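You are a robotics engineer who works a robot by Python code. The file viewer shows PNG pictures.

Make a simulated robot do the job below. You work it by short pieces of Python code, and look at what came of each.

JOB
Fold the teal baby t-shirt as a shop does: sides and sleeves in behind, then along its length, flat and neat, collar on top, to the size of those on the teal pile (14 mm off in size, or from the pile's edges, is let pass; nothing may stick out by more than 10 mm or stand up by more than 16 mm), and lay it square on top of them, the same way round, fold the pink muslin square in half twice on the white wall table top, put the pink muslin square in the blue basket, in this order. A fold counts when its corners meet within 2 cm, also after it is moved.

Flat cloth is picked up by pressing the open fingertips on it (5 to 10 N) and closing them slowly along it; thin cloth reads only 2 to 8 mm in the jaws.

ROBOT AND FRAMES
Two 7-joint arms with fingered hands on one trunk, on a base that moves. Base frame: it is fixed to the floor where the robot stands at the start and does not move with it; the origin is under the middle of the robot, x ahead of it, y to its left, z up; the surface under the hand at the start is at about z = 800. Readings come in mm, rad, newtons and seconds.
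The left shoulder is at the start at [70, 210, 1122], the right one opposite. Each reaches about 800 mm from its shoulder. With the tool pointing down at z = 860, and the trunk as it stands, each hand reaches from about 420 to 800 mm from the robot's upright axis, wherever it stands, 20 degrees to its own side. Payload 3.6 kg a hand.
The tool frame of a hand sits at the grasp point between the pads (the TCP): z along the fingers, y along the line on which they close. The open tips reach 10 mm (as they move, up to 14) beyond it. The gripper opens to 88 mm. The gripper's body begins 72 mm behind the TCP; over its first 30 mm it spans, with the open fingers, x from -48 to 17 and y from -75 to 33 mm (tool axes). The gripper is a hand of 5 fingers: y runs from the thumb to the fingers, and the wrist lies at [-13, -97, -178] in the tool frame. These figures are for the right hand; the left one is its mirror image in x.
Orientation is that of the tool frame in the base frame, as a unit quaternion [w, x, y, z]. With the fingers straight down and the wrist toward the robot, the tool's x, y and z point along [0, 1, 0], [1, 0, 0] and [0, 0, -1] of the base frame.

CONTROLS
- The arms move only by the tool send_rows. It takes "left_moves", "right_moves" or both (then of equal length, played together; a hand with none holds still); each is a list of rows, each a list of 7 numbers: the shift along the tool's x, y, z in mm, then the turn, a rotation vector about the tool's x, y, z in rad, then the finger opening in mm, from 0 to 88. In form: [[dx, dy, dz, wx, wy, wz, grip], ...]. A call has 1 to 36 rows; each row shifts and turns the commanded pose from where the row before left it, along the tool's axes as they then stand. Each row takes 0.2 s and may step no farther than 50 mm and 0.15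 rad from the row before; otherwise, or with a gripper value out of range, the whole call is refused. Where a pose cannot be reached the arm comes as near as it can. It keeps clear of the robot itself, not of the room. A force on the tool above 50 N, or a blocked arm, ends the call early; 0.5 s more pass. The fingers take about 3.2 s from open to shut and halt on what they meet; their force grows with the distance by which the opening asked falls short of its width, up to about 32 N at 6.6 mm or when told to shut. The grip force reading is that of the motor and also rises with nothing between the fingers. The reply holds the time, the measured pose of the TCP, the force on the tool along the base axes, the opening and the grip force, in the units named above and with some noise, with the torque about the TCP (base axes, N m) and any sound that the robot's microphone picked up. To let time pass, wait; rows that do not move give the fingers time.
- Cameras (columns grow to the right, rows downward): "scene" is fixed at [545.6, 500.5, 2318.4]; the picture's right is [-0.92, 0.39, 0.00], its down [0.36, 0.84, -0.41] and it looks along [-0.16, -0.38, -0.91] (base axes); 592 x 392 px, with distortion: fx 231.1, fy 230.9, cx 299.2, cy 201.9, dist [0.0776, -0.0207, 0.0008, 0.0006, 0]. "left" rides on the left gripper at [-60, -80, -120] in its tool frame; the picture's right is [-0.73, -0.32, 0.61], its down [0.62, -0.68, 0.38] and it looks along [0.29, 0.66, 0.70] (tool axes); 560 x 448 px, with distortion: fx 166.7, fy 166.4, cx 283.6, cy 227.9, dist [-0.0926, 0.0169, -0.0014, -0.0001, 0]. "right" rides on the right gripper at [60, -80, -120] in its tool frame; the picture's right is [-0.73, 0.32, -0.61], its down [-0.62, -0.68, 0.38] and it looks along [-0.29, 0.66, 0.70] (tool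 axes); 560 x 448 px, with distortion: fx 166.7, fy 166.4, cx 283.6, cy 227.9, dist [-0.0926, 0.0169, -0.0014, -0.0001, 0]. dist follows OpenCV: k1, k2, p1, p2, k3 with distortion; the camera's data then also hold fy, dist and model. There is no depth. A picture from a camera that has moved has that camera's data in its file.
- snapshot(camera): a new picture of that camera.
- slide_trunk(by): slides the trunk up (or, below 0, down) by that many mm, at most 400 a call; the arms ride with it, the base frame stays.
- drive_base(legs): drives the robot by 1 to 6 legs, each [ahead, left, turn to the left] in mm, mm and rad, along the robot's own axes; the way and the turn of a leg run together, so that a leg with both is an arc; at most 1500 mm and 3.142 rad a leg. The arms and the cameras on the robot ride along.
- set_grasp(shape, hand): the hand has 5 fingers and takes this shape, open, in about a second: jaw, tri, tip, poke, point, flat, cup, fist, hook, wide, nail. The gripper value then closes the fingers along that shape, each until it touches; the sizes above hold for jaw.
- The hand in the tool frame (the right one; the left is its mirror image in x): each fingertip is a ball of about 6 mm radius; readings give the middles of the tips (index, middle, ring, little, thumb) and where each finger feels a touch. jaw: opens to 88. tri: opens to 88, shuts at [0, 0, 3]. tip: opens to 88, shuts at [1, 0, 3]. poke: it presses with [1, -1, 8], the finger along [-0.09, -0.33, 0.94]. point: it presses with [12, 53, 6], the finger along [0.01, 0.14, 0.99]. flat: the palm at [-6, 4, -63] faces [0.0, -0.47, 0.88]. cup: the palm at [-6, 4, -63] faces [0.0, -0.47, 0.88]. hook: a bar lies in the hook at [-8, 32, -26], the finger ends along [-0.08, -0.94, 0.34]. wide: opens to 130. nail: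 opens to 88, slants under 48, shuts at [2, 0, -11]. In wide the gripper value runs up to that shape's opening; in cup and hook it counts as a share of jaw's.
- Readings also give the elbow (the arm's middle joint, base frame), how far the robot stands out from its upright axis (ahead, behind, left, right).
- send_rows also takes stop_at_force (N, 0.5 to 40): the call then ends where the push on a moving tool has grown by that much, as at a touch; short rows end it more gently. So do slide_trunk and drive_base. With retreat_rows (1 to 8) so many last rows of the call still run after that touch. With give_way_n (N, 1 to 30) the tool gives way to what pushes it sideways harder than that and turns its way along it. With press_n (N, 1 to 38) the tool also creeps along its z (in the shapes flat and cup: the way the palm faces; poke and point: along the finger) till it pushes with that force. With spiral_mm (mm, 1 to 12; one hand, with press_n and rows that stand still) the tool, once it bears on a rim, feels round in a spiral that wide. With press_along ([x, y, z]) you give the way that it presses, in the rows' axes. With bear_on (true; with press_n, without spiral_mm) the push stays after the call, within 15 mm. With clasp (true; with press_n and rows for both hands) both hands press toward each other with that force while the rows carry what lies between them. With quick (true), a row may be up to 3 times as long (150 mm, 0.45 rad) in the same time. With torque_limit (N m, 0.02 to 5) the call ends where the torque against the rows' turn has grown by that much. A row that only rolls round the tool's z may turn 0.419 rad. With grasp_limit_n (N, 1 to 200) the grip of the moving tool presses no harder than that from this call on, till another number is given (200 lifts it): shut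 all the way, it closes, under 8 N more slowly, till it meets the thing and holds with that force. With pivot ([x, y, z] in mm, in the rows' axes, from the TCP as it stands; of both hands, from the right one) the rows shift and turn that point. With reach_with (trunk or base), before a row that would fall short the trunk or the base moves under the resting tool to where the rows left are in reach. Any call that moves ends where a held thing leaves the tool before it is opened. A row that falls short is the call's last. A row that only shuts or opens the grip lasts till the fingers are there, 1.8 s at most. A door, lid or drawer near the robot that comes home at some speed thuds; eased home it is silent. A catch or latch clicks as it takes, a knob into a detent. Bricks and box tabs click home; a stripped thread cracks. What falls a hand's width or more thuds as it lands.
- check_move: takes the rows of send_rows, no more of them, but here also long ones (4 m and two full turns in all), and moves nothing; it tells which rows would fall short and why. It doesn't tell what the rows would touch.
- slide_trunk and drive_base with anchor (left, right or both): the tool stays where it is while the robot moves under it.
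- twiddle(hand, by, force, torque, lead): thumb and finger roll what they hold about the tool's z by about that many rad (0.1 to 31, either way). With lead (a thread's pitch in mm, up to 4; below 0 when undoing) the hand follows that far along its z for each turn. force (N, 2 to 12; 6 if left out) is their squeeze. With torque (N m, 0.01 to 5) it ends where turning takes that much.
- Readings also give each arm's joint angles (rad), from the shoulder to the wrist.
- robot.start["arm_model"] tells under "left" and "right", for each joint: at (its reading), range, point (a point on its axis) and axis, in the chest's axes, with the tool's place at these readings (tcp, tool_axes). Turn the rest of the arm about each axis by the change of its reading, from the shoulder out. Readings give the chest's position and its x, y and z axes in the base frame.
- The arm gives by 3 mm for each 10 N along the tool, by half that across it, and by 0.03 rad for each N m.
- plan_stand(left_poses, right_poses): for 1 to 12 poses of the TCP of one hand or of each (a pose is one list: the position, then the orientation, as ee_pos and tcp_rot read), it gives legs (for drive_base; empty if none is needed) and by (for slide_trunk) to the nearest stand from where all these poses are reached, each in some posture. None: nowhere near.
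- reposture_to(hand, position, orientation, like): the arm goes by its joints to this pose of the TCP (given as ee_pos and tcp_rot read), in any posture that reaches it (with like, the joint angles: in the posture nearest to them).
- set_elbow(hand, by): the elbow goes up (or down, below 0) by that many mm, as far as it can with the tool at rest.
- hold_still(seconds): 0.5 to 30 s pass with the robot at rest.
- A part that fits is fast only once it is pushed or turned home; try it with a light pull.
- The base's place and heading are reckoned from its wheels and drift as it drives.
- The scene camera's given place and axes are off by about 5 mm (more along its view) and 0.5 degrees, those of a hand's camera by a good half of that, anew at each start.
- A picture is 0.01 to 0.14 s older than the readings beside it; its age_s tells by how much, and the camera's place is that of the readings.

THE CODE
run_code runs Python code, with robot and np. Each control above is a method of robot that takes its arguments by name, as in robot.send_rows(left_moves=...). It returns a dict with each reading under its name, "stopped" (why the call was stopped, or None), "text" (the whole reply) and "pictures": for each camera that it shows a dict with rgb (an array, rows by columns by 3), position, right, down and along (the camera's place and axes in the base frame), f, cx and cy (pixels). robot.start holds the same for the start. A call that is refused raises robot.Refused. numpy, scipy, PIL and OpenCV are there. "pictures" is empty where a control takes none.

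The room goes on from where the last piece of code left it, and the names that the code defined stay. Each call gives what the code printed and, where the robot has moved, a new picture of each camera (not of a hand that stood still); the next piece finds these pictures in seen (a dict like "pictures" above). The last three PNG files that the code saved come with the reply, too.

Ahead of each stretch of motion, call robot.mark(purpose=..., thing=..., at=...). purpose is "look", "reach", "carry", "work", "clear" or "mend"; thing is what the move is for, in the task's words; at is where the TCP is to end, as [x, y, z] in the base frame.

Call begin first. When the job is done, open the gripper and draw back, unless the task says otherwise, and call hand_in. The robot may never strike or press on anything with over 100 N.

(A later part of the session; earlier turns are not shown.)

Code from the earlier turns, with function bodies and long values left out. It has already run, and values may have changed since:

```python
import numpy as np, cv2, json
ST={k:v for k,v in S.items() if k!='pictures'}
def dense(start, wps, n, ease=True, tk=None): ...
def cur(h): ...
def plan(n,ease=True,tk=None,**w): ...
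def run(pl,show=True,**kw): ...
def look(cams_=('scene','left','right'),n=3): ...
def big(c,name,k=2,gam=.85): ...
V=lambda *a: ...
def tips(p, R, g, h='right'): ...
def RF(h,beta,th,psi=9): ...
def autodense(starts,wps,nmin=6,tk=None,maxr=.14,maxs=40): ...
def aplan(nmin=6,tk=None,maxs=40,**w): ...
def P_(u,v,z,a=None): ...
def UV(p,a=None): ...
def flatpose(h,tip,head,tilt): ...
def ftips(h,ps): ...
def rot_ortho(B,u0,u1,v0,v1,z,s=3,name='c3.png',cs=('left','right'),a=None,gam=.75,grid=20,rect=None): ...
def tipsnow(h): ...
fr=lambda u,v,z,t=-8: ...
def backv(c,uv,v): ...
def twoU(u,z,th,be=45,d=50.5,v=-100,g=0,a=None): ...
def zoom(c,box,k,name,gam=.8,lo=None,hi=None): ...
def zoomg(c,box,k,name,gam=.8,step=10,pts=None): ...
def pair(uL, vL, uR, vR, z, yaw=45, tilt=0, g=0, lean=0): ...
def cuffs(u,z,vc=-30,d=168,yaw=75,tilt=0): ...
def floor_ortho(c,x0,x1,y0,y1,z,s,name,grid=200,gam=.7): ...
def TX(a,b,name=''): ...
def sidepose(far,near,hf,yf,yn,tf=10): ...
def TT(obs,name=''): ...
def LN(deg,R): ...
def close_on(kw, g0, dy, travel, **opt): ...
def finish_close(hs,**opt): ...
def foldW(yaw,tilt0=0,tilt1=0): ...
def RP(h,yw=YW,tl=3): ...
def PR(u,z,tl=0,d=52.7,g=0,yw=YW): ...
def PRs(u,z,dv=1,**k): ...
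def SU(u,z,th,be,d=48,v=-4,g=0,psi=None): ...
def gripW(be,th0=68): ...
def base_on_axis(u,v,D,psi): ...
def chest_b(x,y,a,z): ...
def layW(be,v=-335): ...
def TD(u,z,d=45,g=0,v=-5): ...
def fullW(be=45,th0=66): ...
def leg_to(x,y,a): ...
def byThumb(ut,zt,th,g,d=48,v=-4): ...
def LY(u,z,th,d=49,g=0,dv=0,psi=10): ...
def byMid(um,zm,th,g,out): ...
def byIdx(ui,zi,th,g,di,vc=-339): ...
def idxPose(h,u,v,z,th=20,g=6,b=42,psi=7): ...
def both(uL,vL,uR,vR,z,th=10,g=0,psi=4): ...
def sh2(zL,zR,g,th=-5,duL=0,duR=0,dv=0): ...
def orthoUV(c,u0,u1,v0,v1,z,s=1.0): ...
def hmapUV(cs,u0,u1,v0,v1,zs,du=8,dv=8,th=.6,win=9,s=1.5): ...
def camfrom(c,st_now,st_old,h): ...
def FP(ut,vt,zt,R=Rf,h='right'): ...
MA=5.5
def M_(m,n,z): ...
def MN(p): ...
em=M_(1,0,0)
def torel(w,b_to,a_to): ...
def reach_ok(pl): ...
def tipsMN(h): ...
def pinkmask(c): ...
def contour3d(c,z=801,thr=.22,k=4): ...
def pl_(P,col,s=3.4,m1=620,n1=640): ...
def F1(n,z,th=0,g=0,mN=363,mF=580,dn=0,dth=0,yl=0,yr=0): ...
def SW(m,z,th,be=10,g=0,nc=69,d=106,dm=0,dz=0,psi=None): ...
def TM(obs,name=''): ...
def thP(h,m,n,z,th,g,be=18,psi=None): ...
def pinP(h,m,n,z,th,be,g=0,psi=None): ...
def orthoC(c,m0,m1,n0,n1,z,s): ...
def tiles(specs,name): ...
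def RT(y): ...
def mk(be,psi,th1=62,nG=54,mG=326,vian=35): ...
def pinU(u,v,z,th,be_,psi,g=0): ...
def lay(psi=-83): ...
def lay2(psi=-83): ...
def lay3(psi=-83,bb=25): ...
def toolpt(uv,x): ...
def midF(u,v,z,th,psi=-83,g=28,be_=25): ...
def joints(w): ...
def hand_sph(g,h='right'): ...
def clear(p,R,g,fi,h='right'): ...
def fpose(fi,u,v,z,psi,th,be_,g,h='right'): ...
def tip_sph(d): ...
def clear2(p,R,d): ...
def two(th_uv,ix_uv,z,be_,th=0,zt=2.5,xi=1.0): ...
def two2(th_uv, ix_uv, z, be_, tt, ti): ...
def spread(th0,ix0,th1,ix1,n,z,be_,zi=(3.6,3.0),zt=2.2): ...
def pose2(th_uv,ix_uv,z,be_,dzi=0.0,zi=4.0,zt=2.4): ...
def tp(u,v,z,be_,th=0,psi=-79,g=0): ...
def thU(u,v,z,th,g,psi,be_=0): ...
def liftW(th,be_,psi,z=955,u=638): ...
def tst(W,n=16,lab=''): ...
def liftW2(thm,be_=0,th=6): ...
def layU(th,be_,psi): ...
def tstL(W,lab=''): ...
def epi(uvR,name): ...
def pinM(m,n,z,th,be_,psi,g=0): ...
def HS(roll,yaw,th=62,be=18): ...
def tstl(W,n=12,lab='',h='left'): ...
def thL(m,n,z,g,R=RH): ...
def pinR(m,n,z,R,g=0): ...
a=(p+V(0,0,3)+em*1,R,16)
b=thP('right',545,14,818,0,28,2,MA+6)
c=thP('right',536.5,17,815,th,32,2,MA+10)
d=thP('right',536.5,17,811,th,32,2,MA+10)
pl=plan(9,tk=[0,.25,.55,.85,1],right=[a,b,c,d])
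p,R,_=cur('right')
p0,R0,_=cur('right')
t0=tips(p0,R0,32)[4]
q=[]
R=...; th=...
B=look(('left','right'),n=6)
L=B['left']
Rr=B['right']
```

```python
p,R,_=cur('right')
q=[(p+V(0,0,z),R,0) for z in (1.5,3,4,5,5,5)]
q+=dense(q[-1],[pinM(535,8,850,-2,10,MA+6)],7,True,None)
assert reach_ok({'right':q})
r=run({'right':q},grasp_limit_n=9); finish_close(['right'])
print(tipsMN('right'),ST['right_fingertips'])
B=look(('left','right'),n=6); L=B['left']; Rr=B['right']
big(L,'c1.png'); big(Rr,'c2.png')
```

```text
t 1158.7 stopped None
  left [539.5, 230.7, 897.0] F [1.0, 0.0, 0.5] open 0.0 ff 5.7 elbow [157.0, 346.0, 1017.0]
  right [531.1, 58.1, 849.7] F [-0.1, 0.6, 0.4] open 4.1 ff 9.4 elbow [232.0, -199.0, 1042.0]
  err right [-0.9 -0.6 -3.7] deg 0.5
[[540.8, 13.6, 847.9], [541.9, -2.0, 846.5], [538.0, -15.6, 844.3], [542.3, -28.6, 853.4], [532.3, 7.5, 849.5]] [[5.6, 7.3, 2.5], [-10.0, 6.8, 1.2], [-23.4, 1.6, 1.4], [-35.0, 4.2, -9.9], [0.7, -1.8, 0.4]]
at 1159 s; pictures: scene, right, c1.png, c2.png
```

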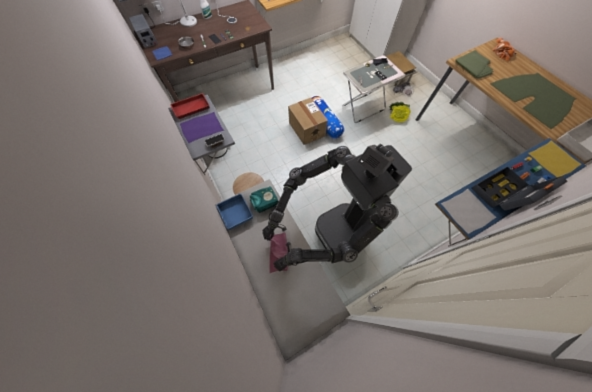

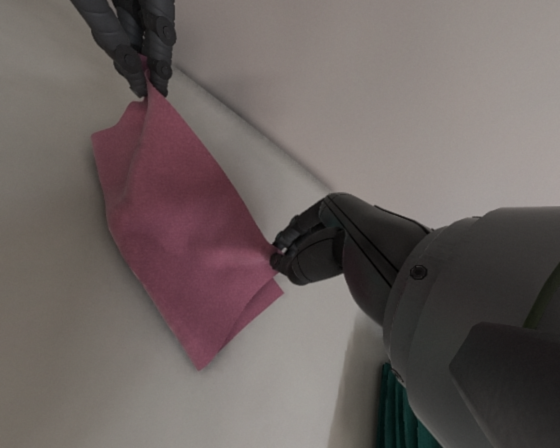

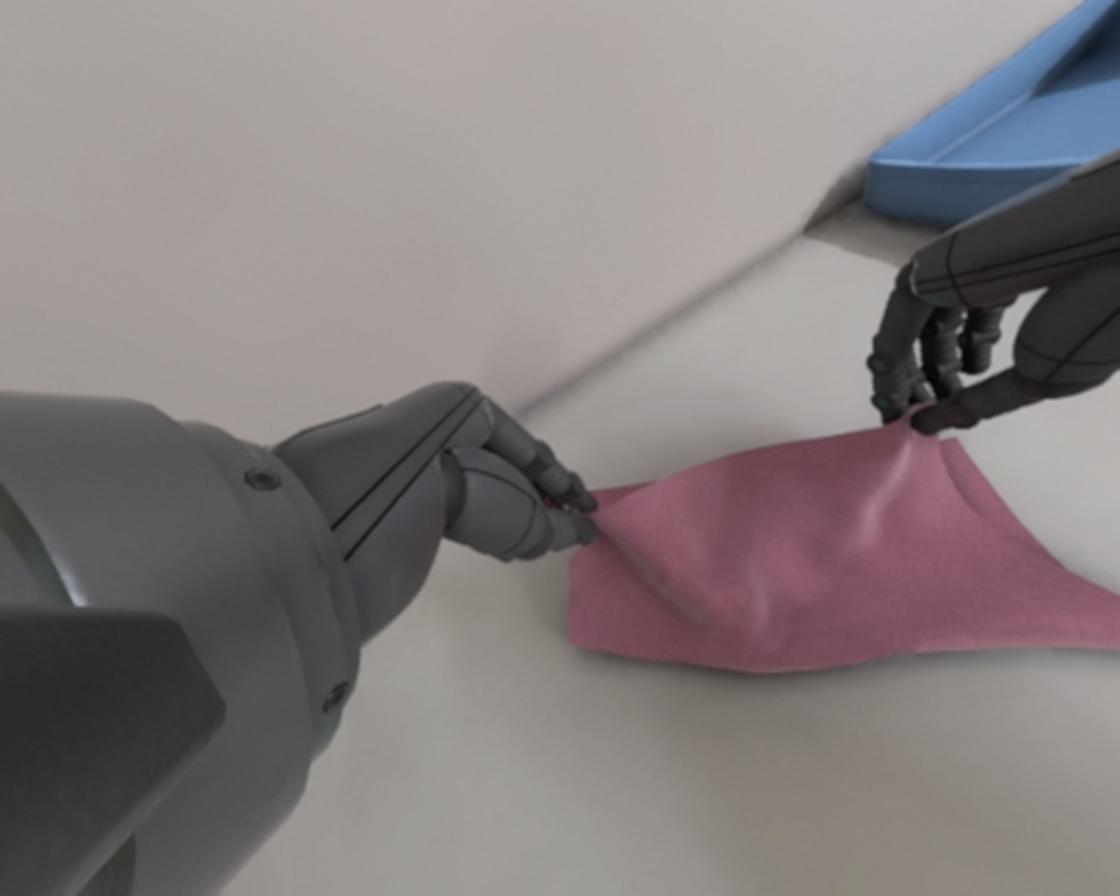

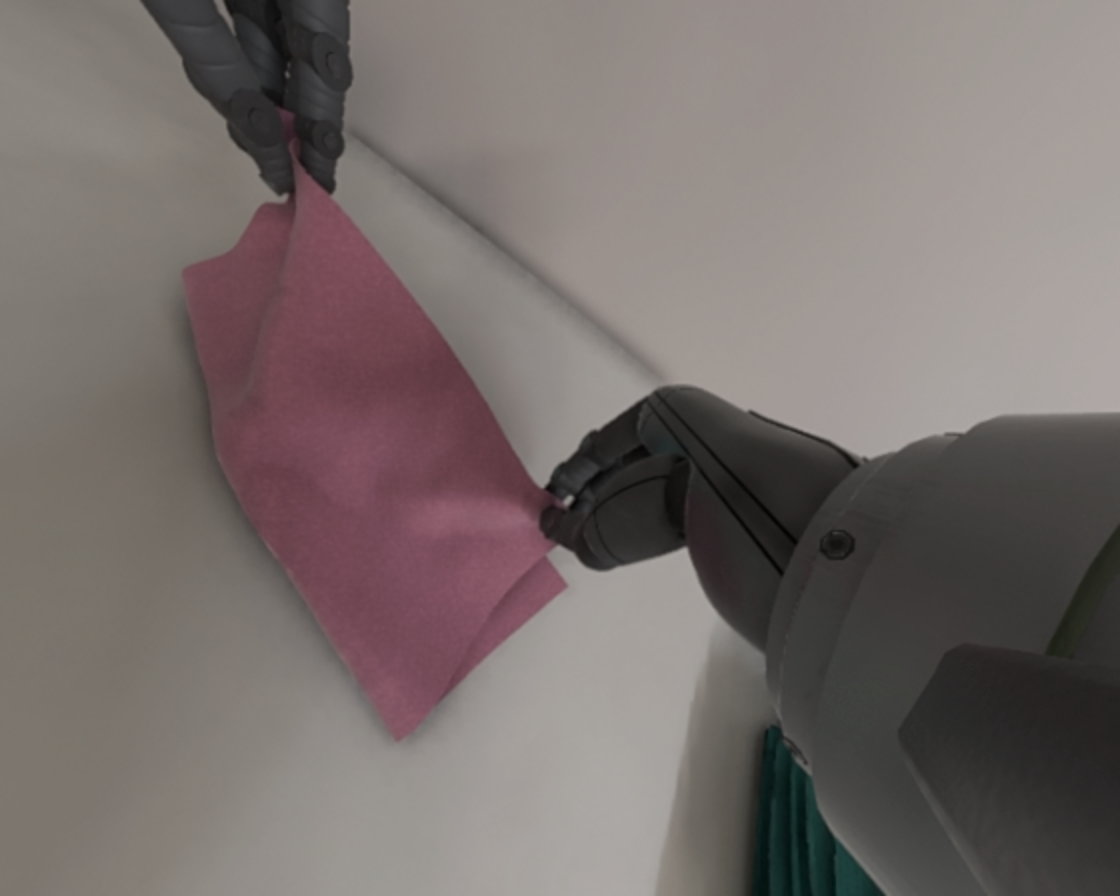

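```python
ang=-14; ca,sa=np.cos(np.radians(ang)),np.sin(np.radians(ang))
cF=np.array([567.,88.]); mp=np.array([ca,sa]); np_=np.array([-sa,ca])
def F1(h,b,s,z,th,be):
    q=cF-mp*b+np_*s; return pinP(h,q[0],q[1],z,th,be,psi=MA+ang)
W={'left':[F1('left',75,98,888,-4,12),F1('left',100,101,880,-3,12)],'right':[F1('right',70,-96,872,-4,12),F1('right',100,-104,880,-3,12)]}
pl=aplan(11,tk=[0,.6,1],**W)
print([int(np.linalg.norm(a[0]-b[0])) for a,b in zip(pl['left'],pl['right'])])
assert reach_ok(pl)
r=run(pl)
print(tipsMN('left'),tipsMN('right'),MN(ST['left_elbow']))
B=look(n=6); L=B['left']; Rr=B['right']
rot_ortho(B,400,640,-70,260,801,s=1.8,name='c3.png',cs=('left','right','scene'),a=MA)
big(L,'c1.png'); big(Rr,'c2.png')
```

```text
[179, 181, 183, 187, 191, 195, 199, 202, 204, 205, 206]
t 1161.2 stopped None
  left [472.0, 257.3, 883.5] F [0.5, -2.5, 0.1] open 0.0 ff 6.0 elbow [116.0, 396.0, 994.0]
  right [440.6, 53.3, 884.7] F [-0.7, 2.5, 0.0] open 4.1 ff 9.0 elbow [230.0, -253.0, 1067.0]
  err left [-0.3 -0.   0.1] deg 0.2
  err right [-1.2  0.2  1.3] deg 0.3
[[495.8, 204.3, 880.8], [496.4, 218.4, 877.8], [499.1, 233.8, 878.9], [504.0, 246.9, 885.2], [486.6, 212.0, 880.2]] [[452.1, 14.9, 883.0], [447.8, -0.0, 881.1], [439.4, -11.4, 878.4], [439.0, -25.4, 886.8], [442.1, 12.0, 884.6]] [153.4 383.1 994. ]
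at 1161 s; pictures: scene, right, left, c3.png, c1.png, c2.png
```

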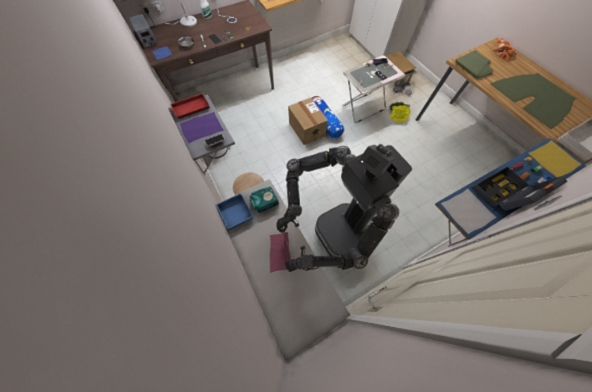

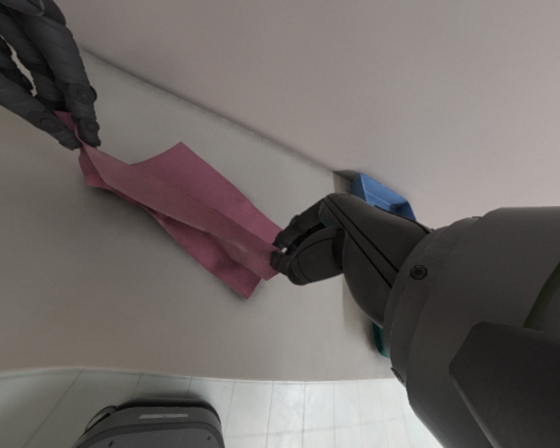

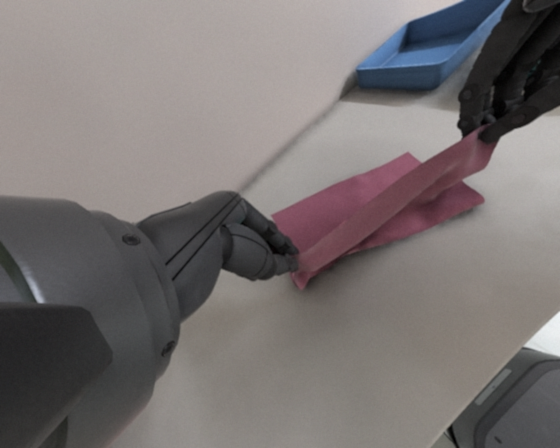

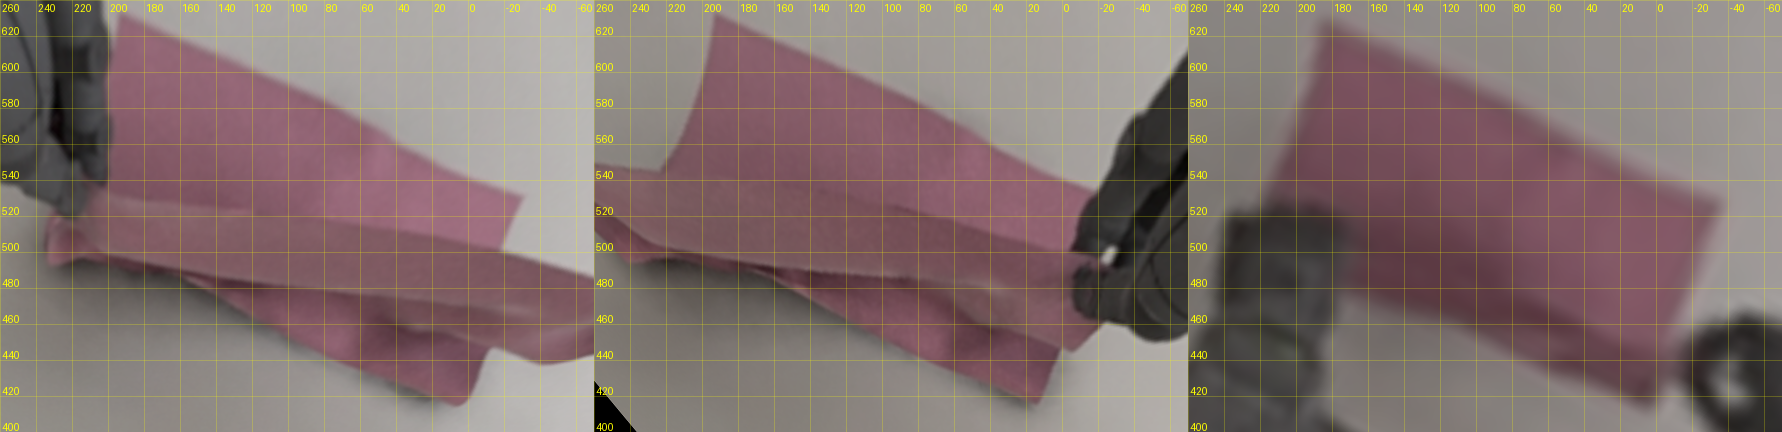

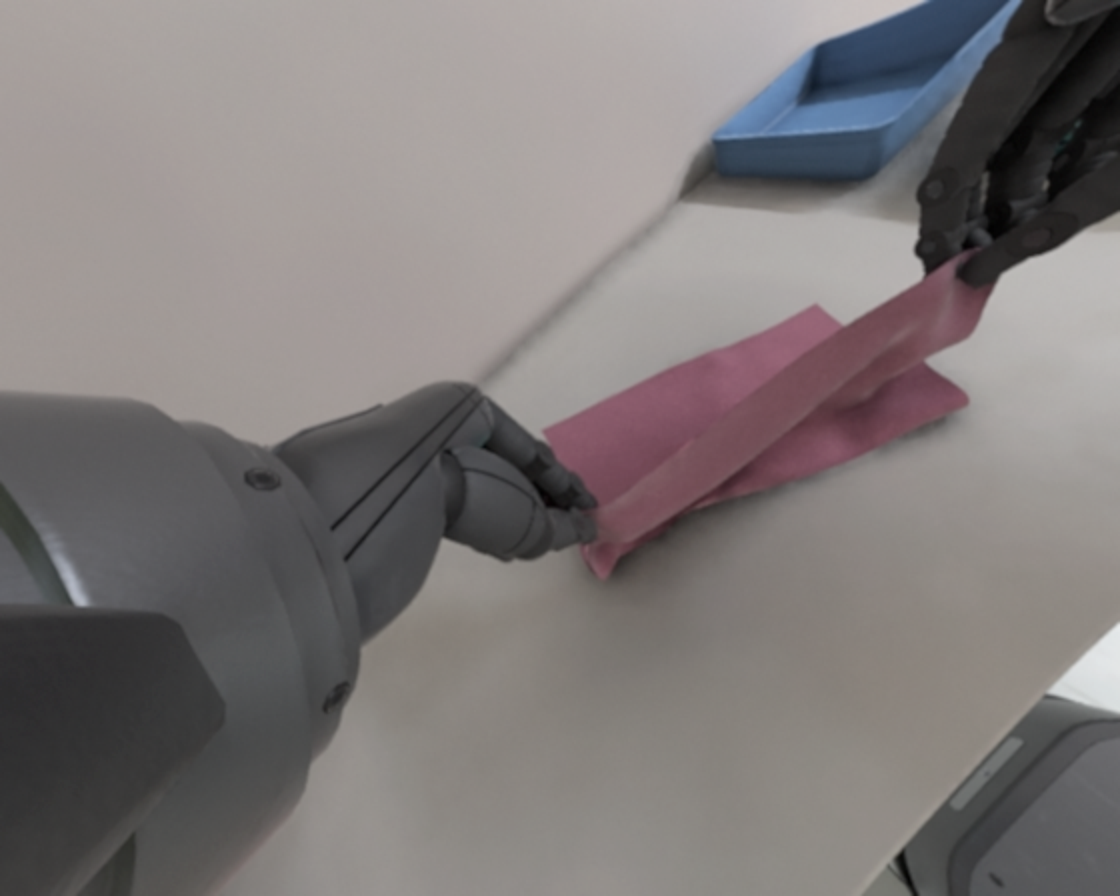

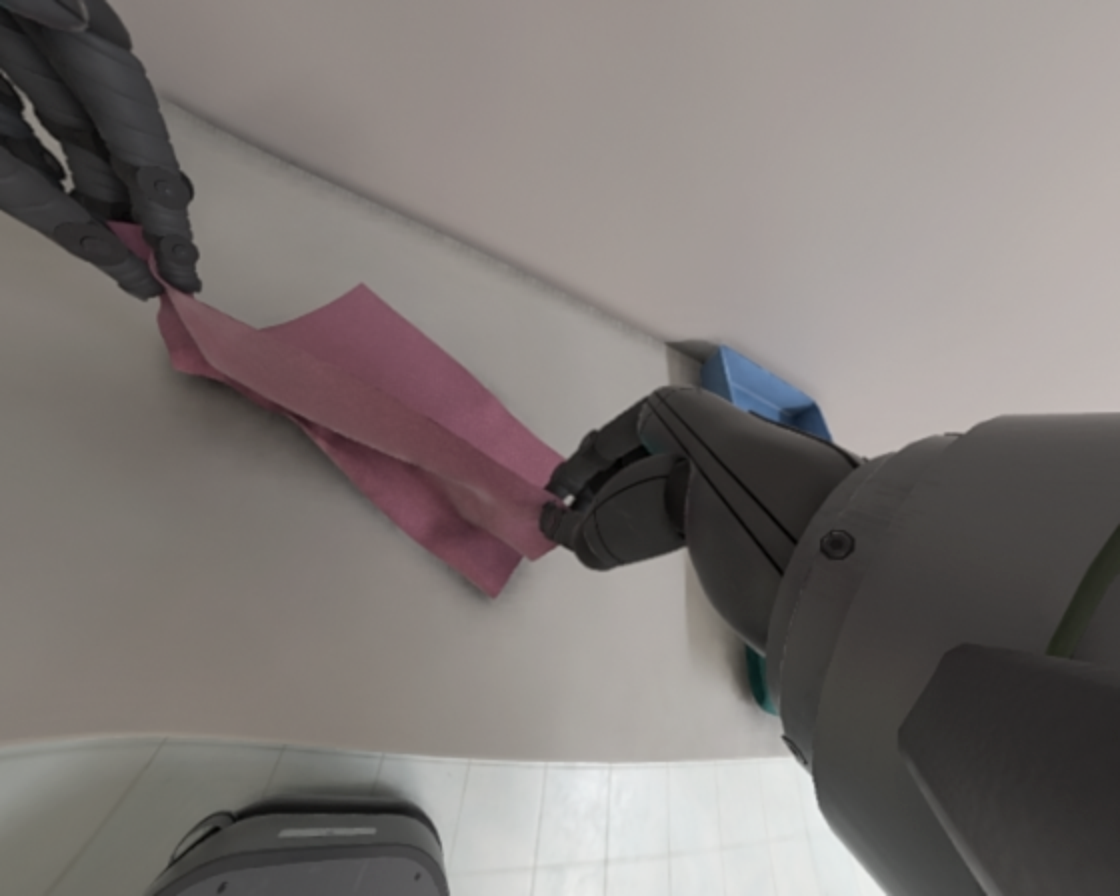

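```python
ang=-24.3; ca,sa=np.cos(np.radians(ang)),np.sin(np.radians(ang))
cF=np.array([581.8,81.2]); mp=np.array([ca,sa]); np_=np.array([-sa,ca])
path=[(85,878,-4,12),(58,860,-8,12),(33,838,-11,12),(21,824,-12,12)]
W={'left':[F1('left',b,96,z,th,be) for b,z,th,be in path],'right':[F1('right',b,-107,z,th,be) for b,z,th,be in path]}
pl=aplan(16,tk=[0,.3,.58,.85,1],**W)
print([int(np.linalg.norm(a[0]-b[0])) for a,b in zip(pl['left'],pl['right'])])
assert reach_ok(pl)
robot.mark(purpose='work',thing='pink muslin square, first fold',at=W['right'][-1][0].round().tolist())
r=run(pl)
print(tipsMN('left'),tipsMN('right'),MN(ST['left_elbow']))
B=look(n=6); L=B['left']; Rr=B['right']
AF=MA+ang
def FN(p):
    p=np.array(p,float); a=np.radians(AF); c,s=np.cos(a),np.sin(a)
    return np.stack([p[...,0]*c+p[...,1]*s,-p[...,0]*s+p[...,1]*c,p[...,2]],-1)
c_=FN(M_(cF[0],cF[1],801)); print(c_)
rot_ortho(B,int(c_[0])-150,int(c_[0])+40,int(c_[1])-160,int(c_[1])+160,801,s=2.6,name='c3.png',cs=('left','right'),a=AF)
big(L,'c1.png'); big(Rr,'c2.png')
```

```text
[205, 205, 204, 204, 203, 204, 204, 204, 204, 204, 204, 204, 204, 204, 204, 204]
left hand would fall short: row 9, 10, 11, 12, 13, 14 (row 9: the arm is stretched; short by 6.0 mm and 0.017 rad; no clear posture reaches the last pose from here; it does with the base 100.0 mm ahead and 0.0 to the left and the trunk moved by -150.0; with reach_with the robot looks for a place from which the rows are in reach)
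left fingertips at the last pose, as now bent (base frame): [[584.0, 227.0, 824.0], [585.0, 242.0, 822.0], [589.0, 256.0, 823.0], [596.0, 270.0, 830.0], [577.0, 236.0, 826.0]]
right fingertips at the last pose, as now bent (base frame): [[527.0, 44.0, 824.0], [520.0, 30.0, 822.0], [512.0, 19.0, 821.0], [511.0, 5.0, 829.0], [517.0, 42.0, 828.0]]
Traceback (most recent call last):
  File "code431", line 7, in <module>
    assert reach_ok(pl)
           ~~~~~~~~^^^^
AssertionError
at 1161 s; pictures: scene
```

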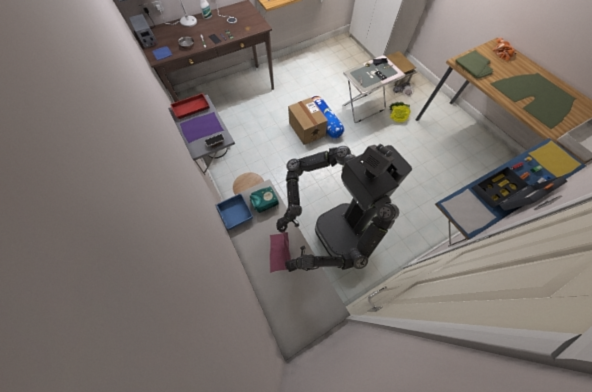

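```python
AF=MA+ang
def FN(p):
    p=np.array(p,float); a=np.radians(AF); c,s=np.cos(a),np.sin(a)
    return np.stack([p[...,0]*c+p[...,1]*s,-p[...,0]*s+p[...,1]*c,p[...,2]],-1)
c_=FN(M_(cF[0],cF[1],801)); print(c_)
for thl in (0,4,8,12):
    W={'left':[F1('left',b,96,z,-3+(thl+3)*(i+1)/4,8) for i,(b,z,th,be) in enumerate(path)],'right':[F1('right',b,-107,z,th,be) for b,z,th,be in path]}
    pl=aplan(16,tk=[0,.3,.58,.85,1],**W)
    ext={'left':pl['left']+[F1('left',12,96,812,thl,8),F1('left',0,96,812,thl,8)],'right':pl['right']+[pl['right'][-1]]*2}
    ok=reach_ok(ext); print(thl,ok)
    if ok: break
assert ok
robot.mark(purpose='work',thing='pink muslin square, first fold',at=W['right'][-1][0].round().tolist())
r=run(pl)
print(tipsMN('left'),tipsMN('right'),MN(ST['left_elbow']))
B=look(n=6); L=B['left']; Rr=B['right']
rot_ortho(B,int(c_[0])-150,int(c_[0])+40,int(c_[1])-160,int(c_[1])+160,801,s=2.6,name='c3.png',cs=('left','right'),a=AF)
big(L,'c1.png'); big(Rr,'c2.png')
```

```text
[496.8 313.4 801. ]
left hand would fall short: row 11, 12, 13, 14, 17, 18 (row 11: the arm is stretched; short by 3.0 mm and 0.0 rad; no clear posture reaches the last pose from here; it does with the base 100.0 mm ahead and 0.0 to the left; with reach_with the robot looks for a place from which the rows are in reach)
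left fingertips at the last pose, as now bent (base frame): [[604.0, 221.0, 813.0], [606.0, 236.0, 811.0], [610.0, 250.0, 813.0], [615.0, 263.0, 821.0], [597.0, 230.0, 813.0]]
right fingertips at the last pose, as now bent (base frame): [[527.0, 44.0, 824.0], [520.0, 30.0, 822.0], [512.0, 19.0, 821.0], [511.0, 5.0, 829.0], [517.0, 42.0, 828.0]]
0 False
left hand would fall short: row 13, 14, 16, 17, 18 (row 13: the arm is stretched; short by 5.0 mm and 0.0 rad; no clear posture reaches the last pose from here; it does with the base 100.0 mm ahead and 0.0 to the left; with reach_with the robot looks for a place from which the rows are in reach)
left fingertips at the last pose, as now bent (base frame): [[604.0, 220.0, 813.0], [606.0, 235.0, 811.0], [610.0, 249.0, 813.0], [615.0, 263.0, 821.0], [597.0, 229.0, 812.0]]
right fingertips at the last pose, as now bent (base frame): [[527.0, 44.0, 824.0], [520.0, 30.0, 822.0], [512.0, 19.0, 821.0], [511.0, 5.0, 829.0], [517.0, 42.0, 828.0]]
4 False
left hand would fall short: row 15, 17, 18 (row 15: the arm is stretched; short by 4.0 mm and 0.0 rad; the last pose is in reach with the trunk moved by -150.0 mm; with reach_with the robot looks for a place from which the rows are in reach)
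left fingertips at the last pose, as now bent (base frame): [[604.0, 220.0, 813.0], [606.0, 235.0, 811.0], [610.0, 249.0, 813.0], [614.0, 263.0, 821.0], [596.0, 229.0, 812.0]]
right fingertips at the last pose, as now bent (base frame): [[527.0, 44.0, 824.0], [520.0, 30.0, 822.0], [512.0, 19.0, 821.0], [511.0, 5.0, 829.0], [517.0, 42.0, 828.0]]
8 False
left hand would fall short: row 17, 18 (row 17: the arm is stretched; short by 11.0 mm and 0.0 rad; the last pose is in reach with the trunk moved by -100.0 mm; with reach_with the robot looks for a place from which the rows are in reach)
left fingertips at the last pose, as now bent (base frame): [[604.0, 221.0, 813.0], [606.0, 236.0, 811.0], [610.0, 250.0, 812.0], [614.0, 264.0, 820.0], [597.0, 230.0, 811.0]]
right fingertips at the last pose, as now bent (base frame): [[527.0, 44.0, 824.0], [520.0, 30.0, 822.0], [512.0, 19.0, 821.0], [511.0, 5.0, 829.0], [517.0, 42.0, 828.0]]
12 False
Traceback (most recent call last):
  File "code432", line 12, in <module>
    assert ok
           ^^
AssertionError
at 1161 s; pictures: scene
```

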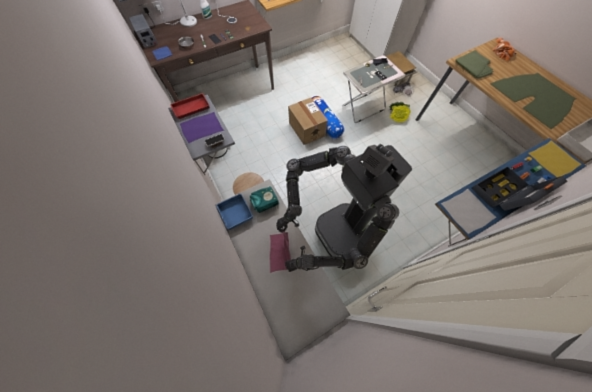

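```python
def F2(h,cm,cn,an,z,th,be):
    s=101.5 if h=='left' else -101.5; a=np.radians(an)
    return pinP(h,cm-np.sin(a)*s,cn+np.cos(a)*s,z,th,be,psi=MA+an)
path2=[(425,104,-13,884,8,14),(378,88,-11,862,22,16),(338,74,-9,836,34,18)]
W={h:[F2(h,*x) for x in path2] for h in ('left','right')}
pl=aplan(14,**W); print([int(np.linalg.norm(a[0]-b[0])) for a,b in zip(pl['left'],pl['right'])])
assert reach_ok(pl)
robot.mark(purpose='mend',thing='pink muslin square, draw it flat and nearer',at=W['right'][-1][0].round().tolist())
r=run(pl)
print(tipsMN('left'),tipsMN('right'),MN(ST['left_elbow']))
B=look(n=6); L=B['left']; Rr=B['right']
rot_ortho(B,320,640,-90,240,801,s=1.8,name='c3.png',cs=('left','right','scene'),a=MA)
big(L,'c1.png'); big(Rr,'c2.png')
```

```text
[206, 206, 205, 205, 204, 204, 204, 204, 205, 205, 205, 205, 205, 205]
t 1164.6 stopped None
  left [333.8, 208.3, 837.9] F [1.7, -2.3, 0.3] open 0.0 ff 5.7 elbow [-106.0, 396.0, 897.0]
  right [321.7, 3.0, 837.8] F [-0.1, 1.2, 1.0] open 4.4 ff 9.3 elbow [124.0, -338.0, 987.0]
  err left [ 0.  -0.3 -0.9] deg 0.4
  err right [ 0.5 -0.8 -1. ] deg 0.2
[[354.7, 168.6, 838.1], [357.2, 181.8, 832.7], [359.0, 197.3, 831.6], [359.5, 211.9, 836.3], [347.8, 174.8, 830.6]] [[327.8, -22.8, 841.4], [327.0, -38.1, 838.1], [323.1, -50.4, 831.6], [319.0, -64.4, 839.0], [319.3, -26.8, 836.7]] [-67.6 404.3 897. ]
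at 1165 s; pictures: scene, right, left, c3.png, c1.png, c2.png
```

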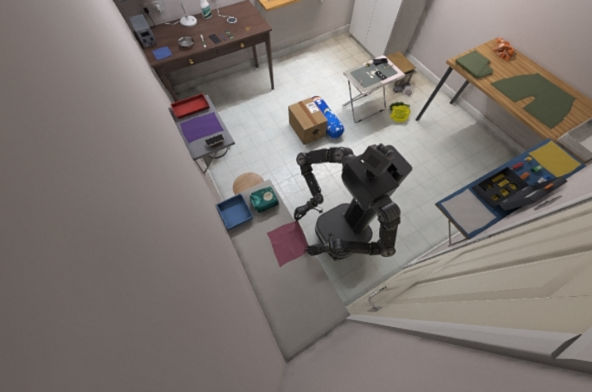

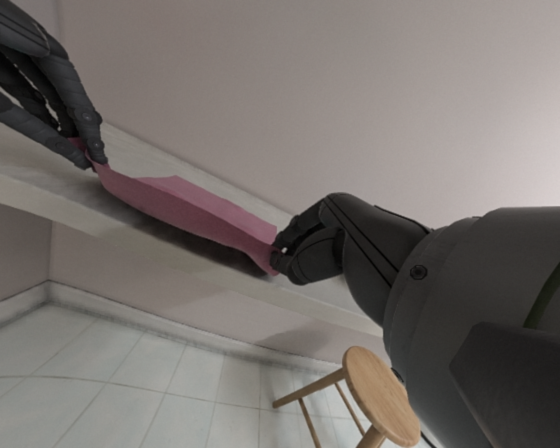

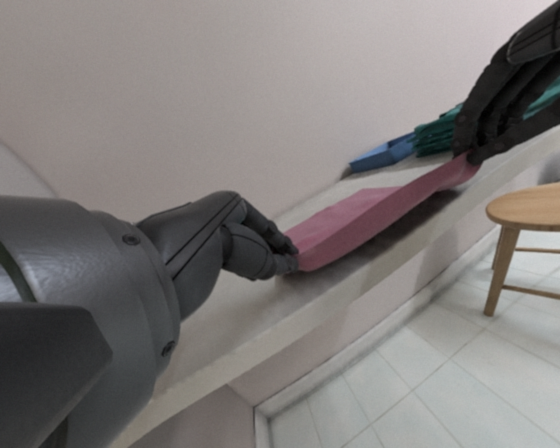

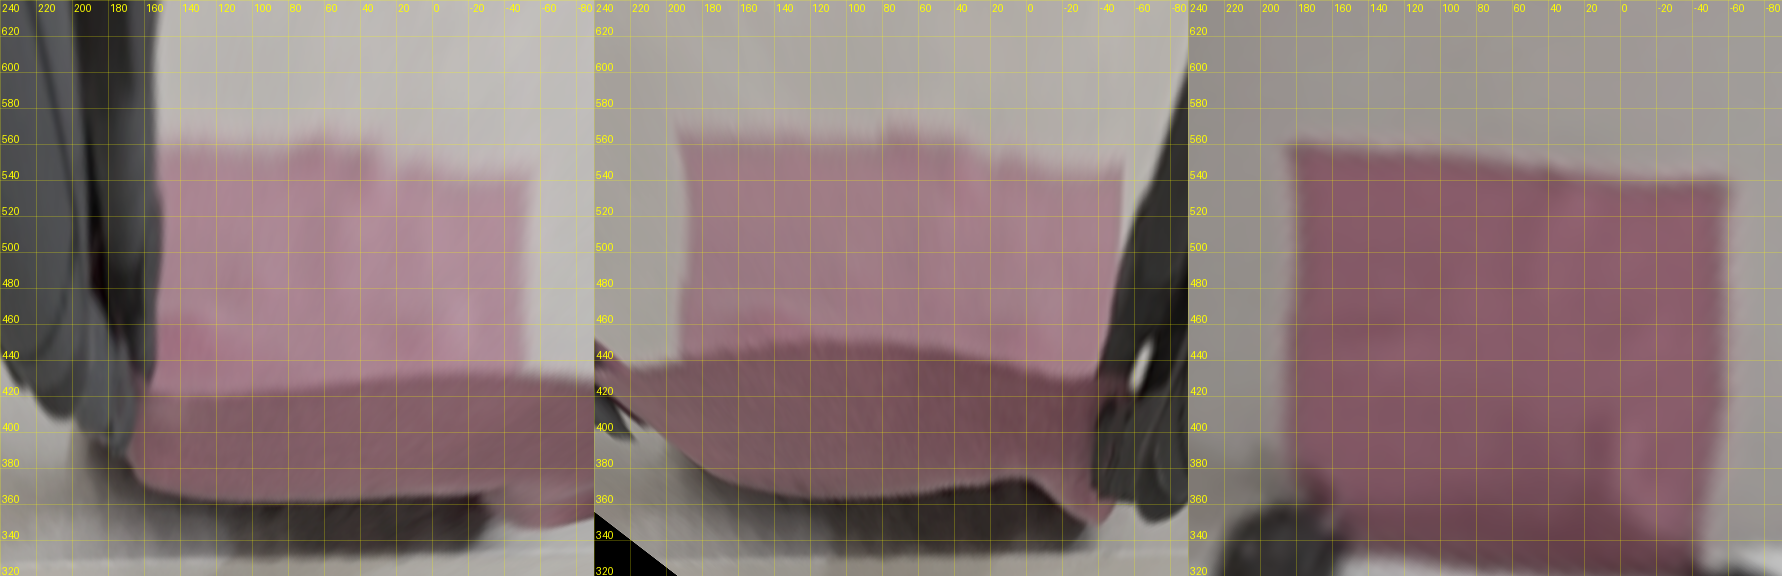

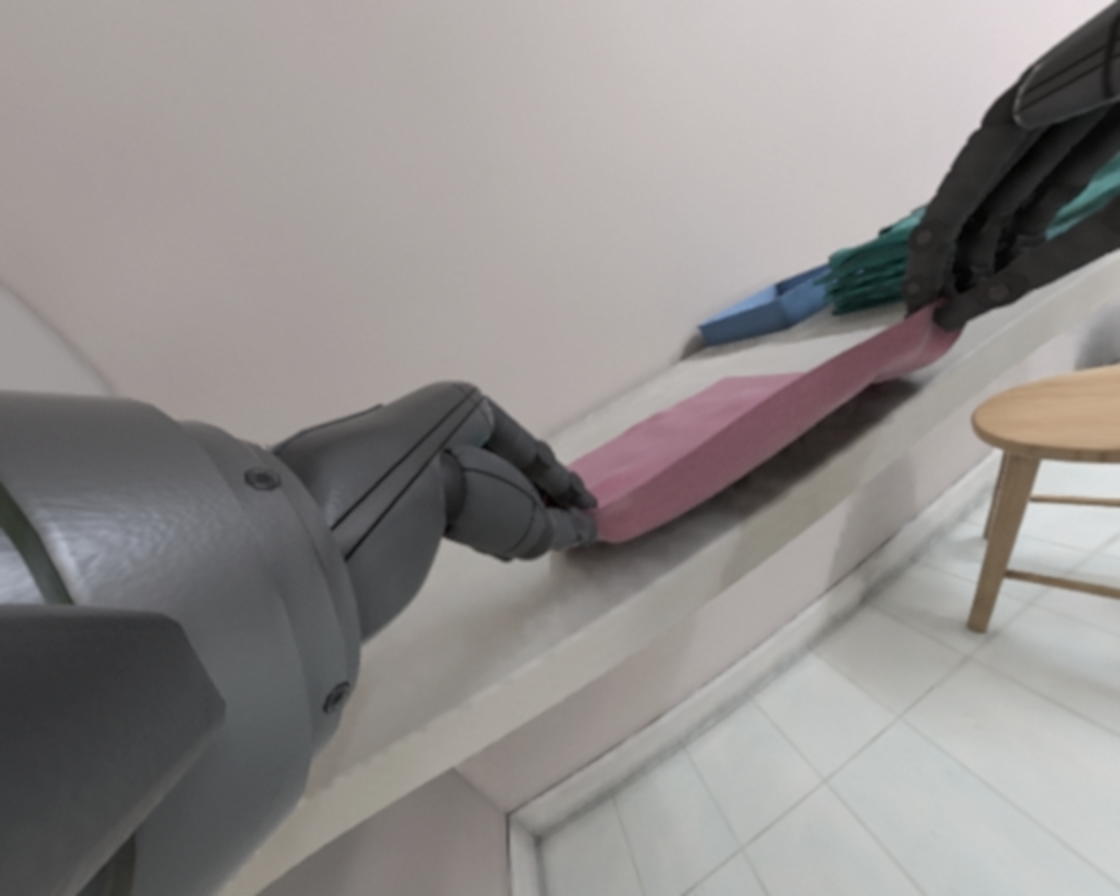

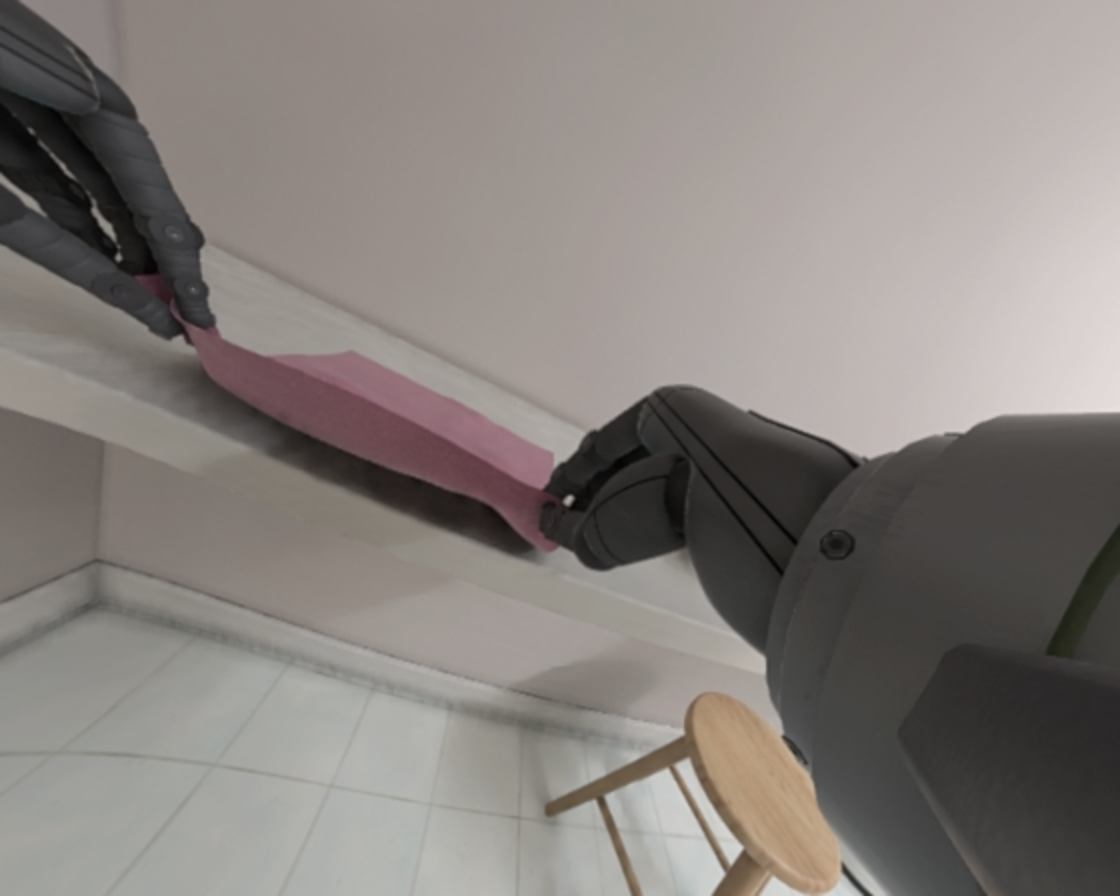

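```python
ang=-5.1; ca,sa=np.cos(np.radians(ang)),np.sin(np.radians(ang))
cF=np.array([555,70.5]); mp=np.array([ca,sa]); np_=np.array([-sa,ca]); AF=MA+ang; c_=FN(M_(cF[0],cF[1],801))
path=[(193,862,24,16),(153,886,10,15),(111,891,2,14),(66,867,-5,12),(36,839,-9,10),(23,824,-10,10)]
W={'left':[F1('left',b+2,97,z,max(th,0),be-2) for b,z,th,be in path],'right':[F1('right',b-3,-106,z,th,be) for b,z,th,be in path]}
pl=aplan(24,**W)
print([int(np.linalg.norm(a[0]-b[0])) for a,b in zip(pl['left'],pl['right'])])
assert reach_ok(pl)
robot.mark(purpose='work',thing='pink muslin square, first fold',at=W['right'][-1][0].round().tolist())
r=run(pl)
print(tipsMN('left'),tipsMN('right'),c_)
B=look(n=6); L=B['left']; Rr=B['right']
rot_ortho(B,int(c_[0])-150,int(c_[0])+40,int(c_[1])-160,int(c_[1])+160,801,s=2.6,name='c3.png',cs=('left','right'),a=AF)
big(L,'c1.png'); big(Rr,'c2.png')
```

```text
[205, 205, 205, 205, 205, 205, 204, 204, 204, 204, 204, 204, 204, 204, 204, 204, 204, 204, 204, 204, 204, 204, 204, 204]
t 1169.9 stopped None
  left [520.3, 220.1, 826.9] F [0.7, -1.0, 1.0] open 0.0 ff 5.7 elbow [140.0, 342.0, 991.0]
  right [527.5, 16.8, 827.4] F [-0.7, 1.1, 0.7] open 4.4 ff 8.5 elbow [235.0, -213.0, 1052.0]
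  err left [ 0.3 -0.6 -0.6] deg 0.4
  err right [0.5 0.2 0. ] deg 0.4
[[541.4, 163.1, 824.0], [540.1, 177.3, 821.7], [540.5, 192.8, 823.9], [543.0, 206.1, 831.3], [533.3, 169.0, 823.9]] [[534.1, -28.5, 824.7], [532.0, -44.0, 823.4], [525.4, -56.6, 821.9], [528.3, -70.3, 830.5], [524.9, -32.9, 827.4]] [546.5 119.6 801. ]
at 1170 s; pictures: scene, right, left, c3.png, c1.png, c2.png
```

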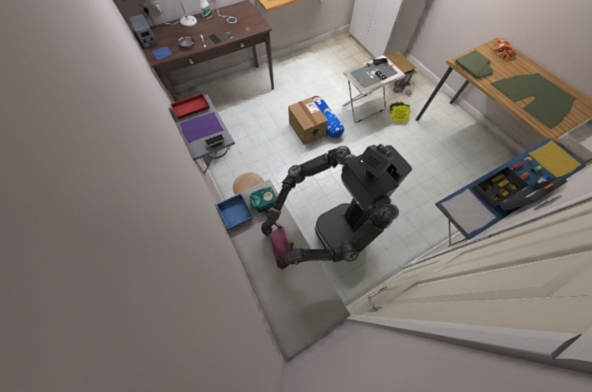

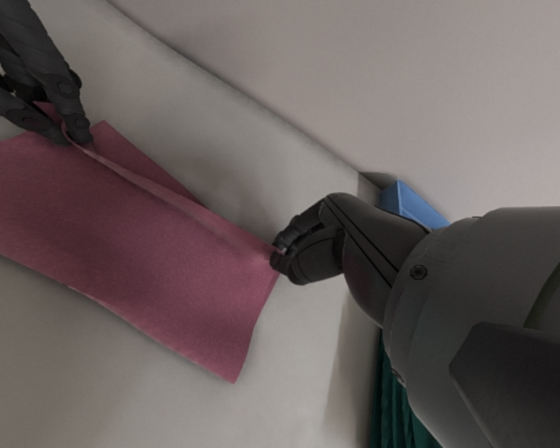

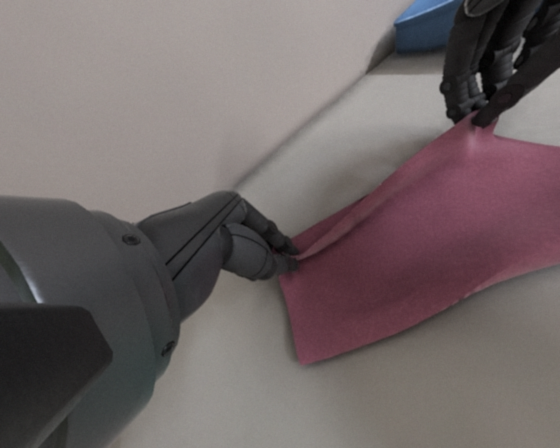

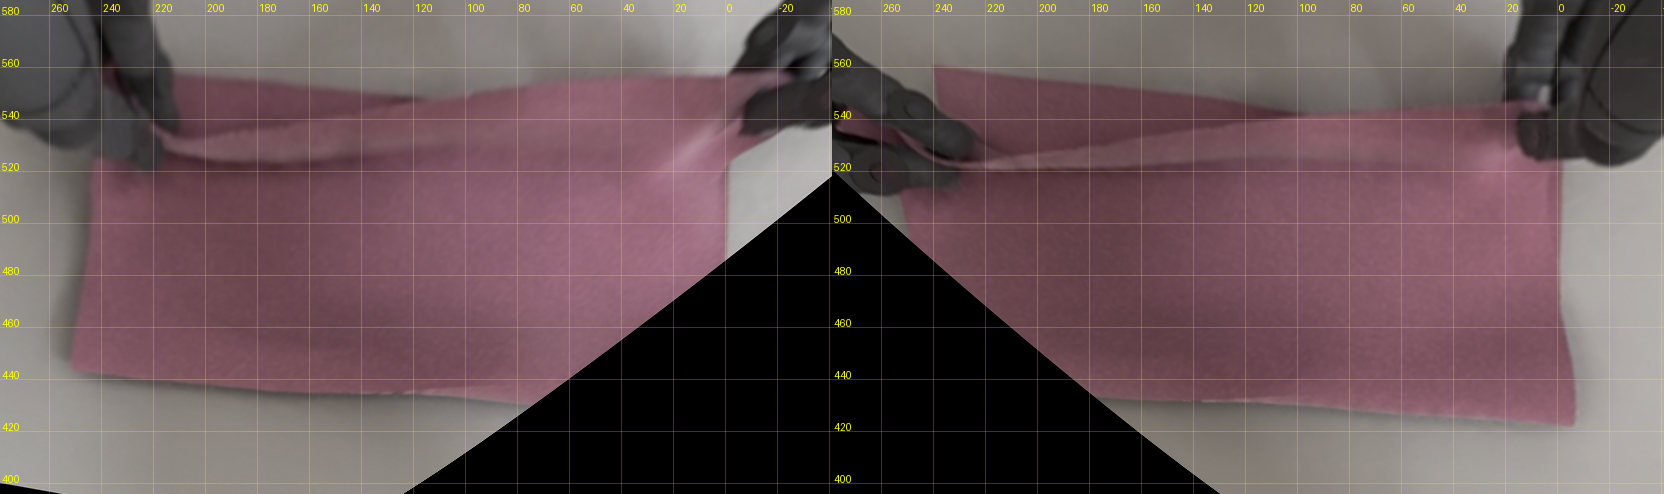

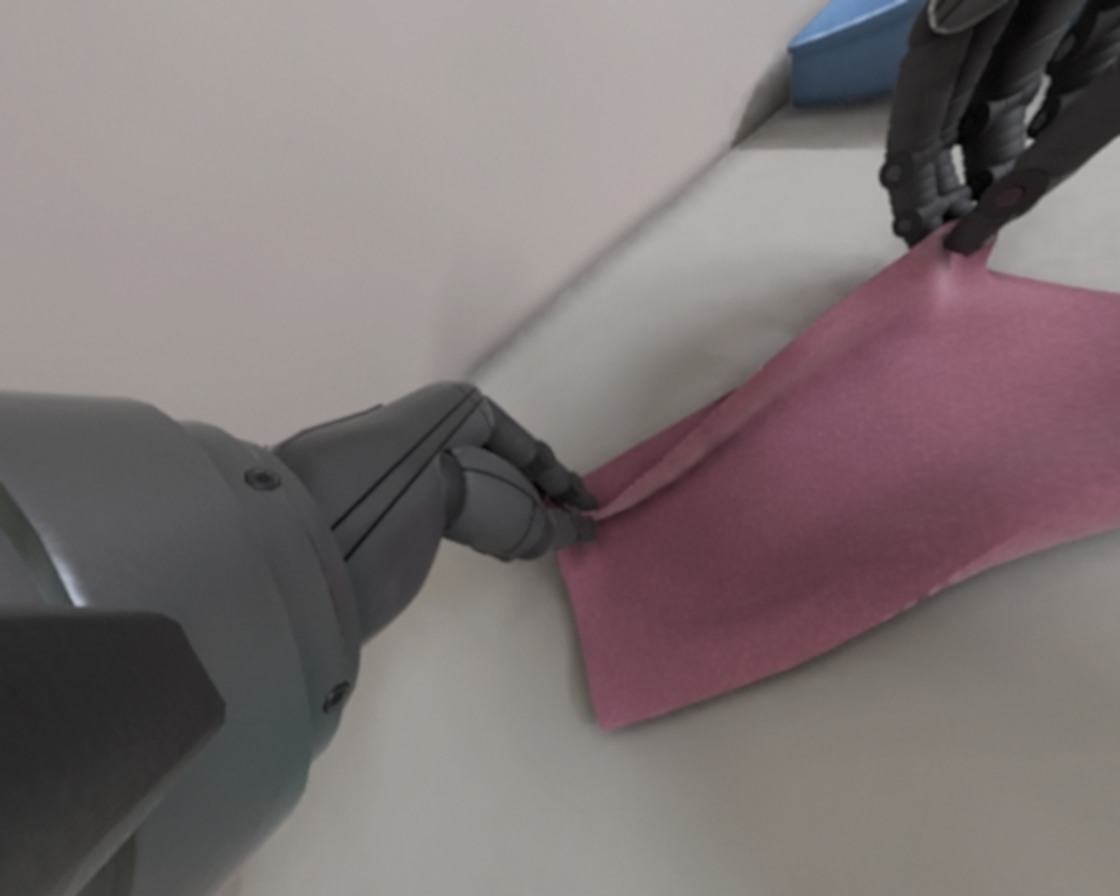

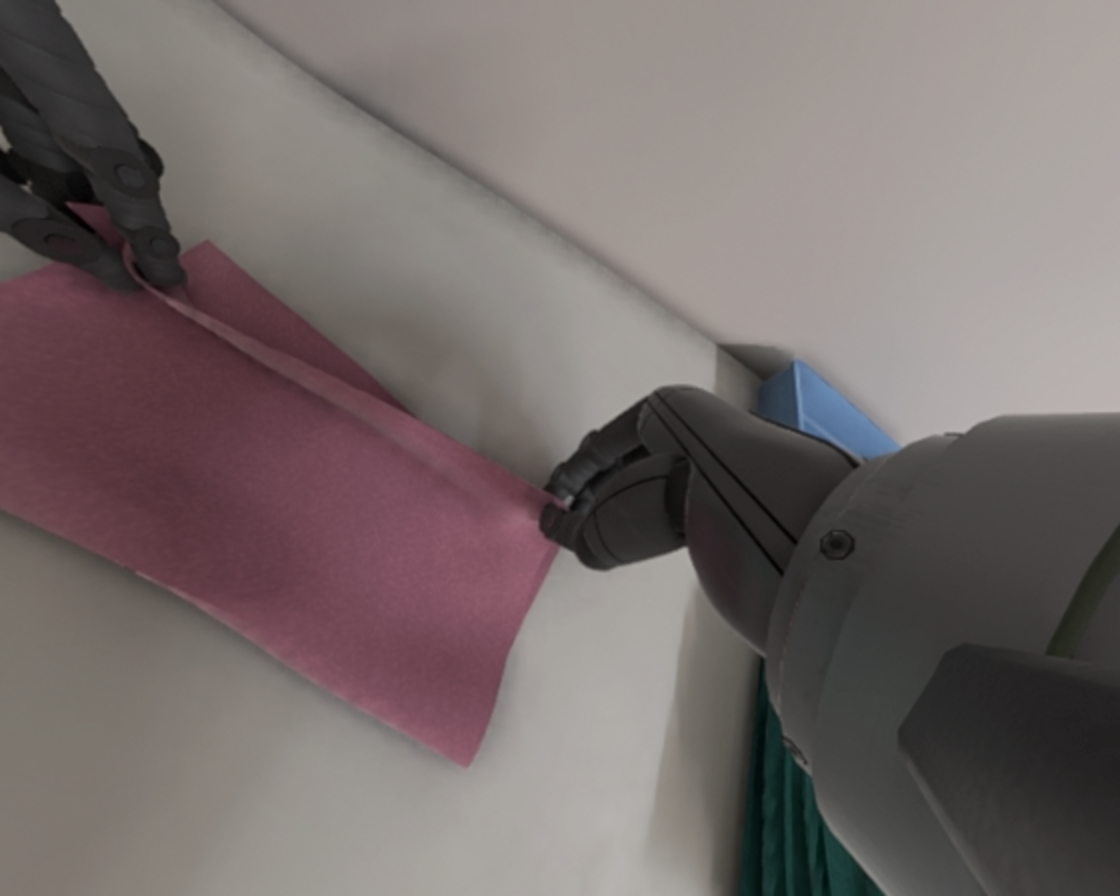

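```python
W={'right':[F1('right',36,-107,838,-9,10),F1('right',58,-108,846,-6,10)],'left':[F1('left',24,96.5,826,0,8),F1('left',23,95,828,0,8)]}
pl=aplan(8,tk=[0,.5,1],**W); print([int(np.linalg.norm(a[0]-b[0])) for a,b in zip(pl['left'],pl['right'])])
assert reach_ok(pl)
r=run(pl)
B=look(n=6); L=B['left']; Rr=B['right']
print(FN(L['position']),FN(Rr['position']))
rot_ortho(B,int(c_[0])-150,int(c_[0])+40,int(c_[1])-160,int(c_[1])+160,801,s=2.6,name='c3.png',cs=('left','right'),a=AF)
big(L,'c1.png'); big(Rr,'c2.png')
```

```text
[203, 203, 204, 205, 206, 207, 207, 207]
t 1172.0 stopped None
  left [522.2, 218.5, 831.9] F [0.7, -2.0, 0.2] open 0.0 ff 5.5 elbow [143.0, 341.0, 993.0]
  right [488.6, 14.9, 849.2] F [-0.3, 2.0, -0.1] open 4.4 ff 9.3 elbow [221.0, -255.0, 1048.0]
  err right [-0.2  0.5 -0.2] deg 0.2
  err left [ 0.2 -0.2  0.4] deg 0.2
[443.  172.9 958.3] [422.5  48.9 985.1]
at 1172 s; pictures: scene, right, left, c3.png, c1.png, c2.png
```

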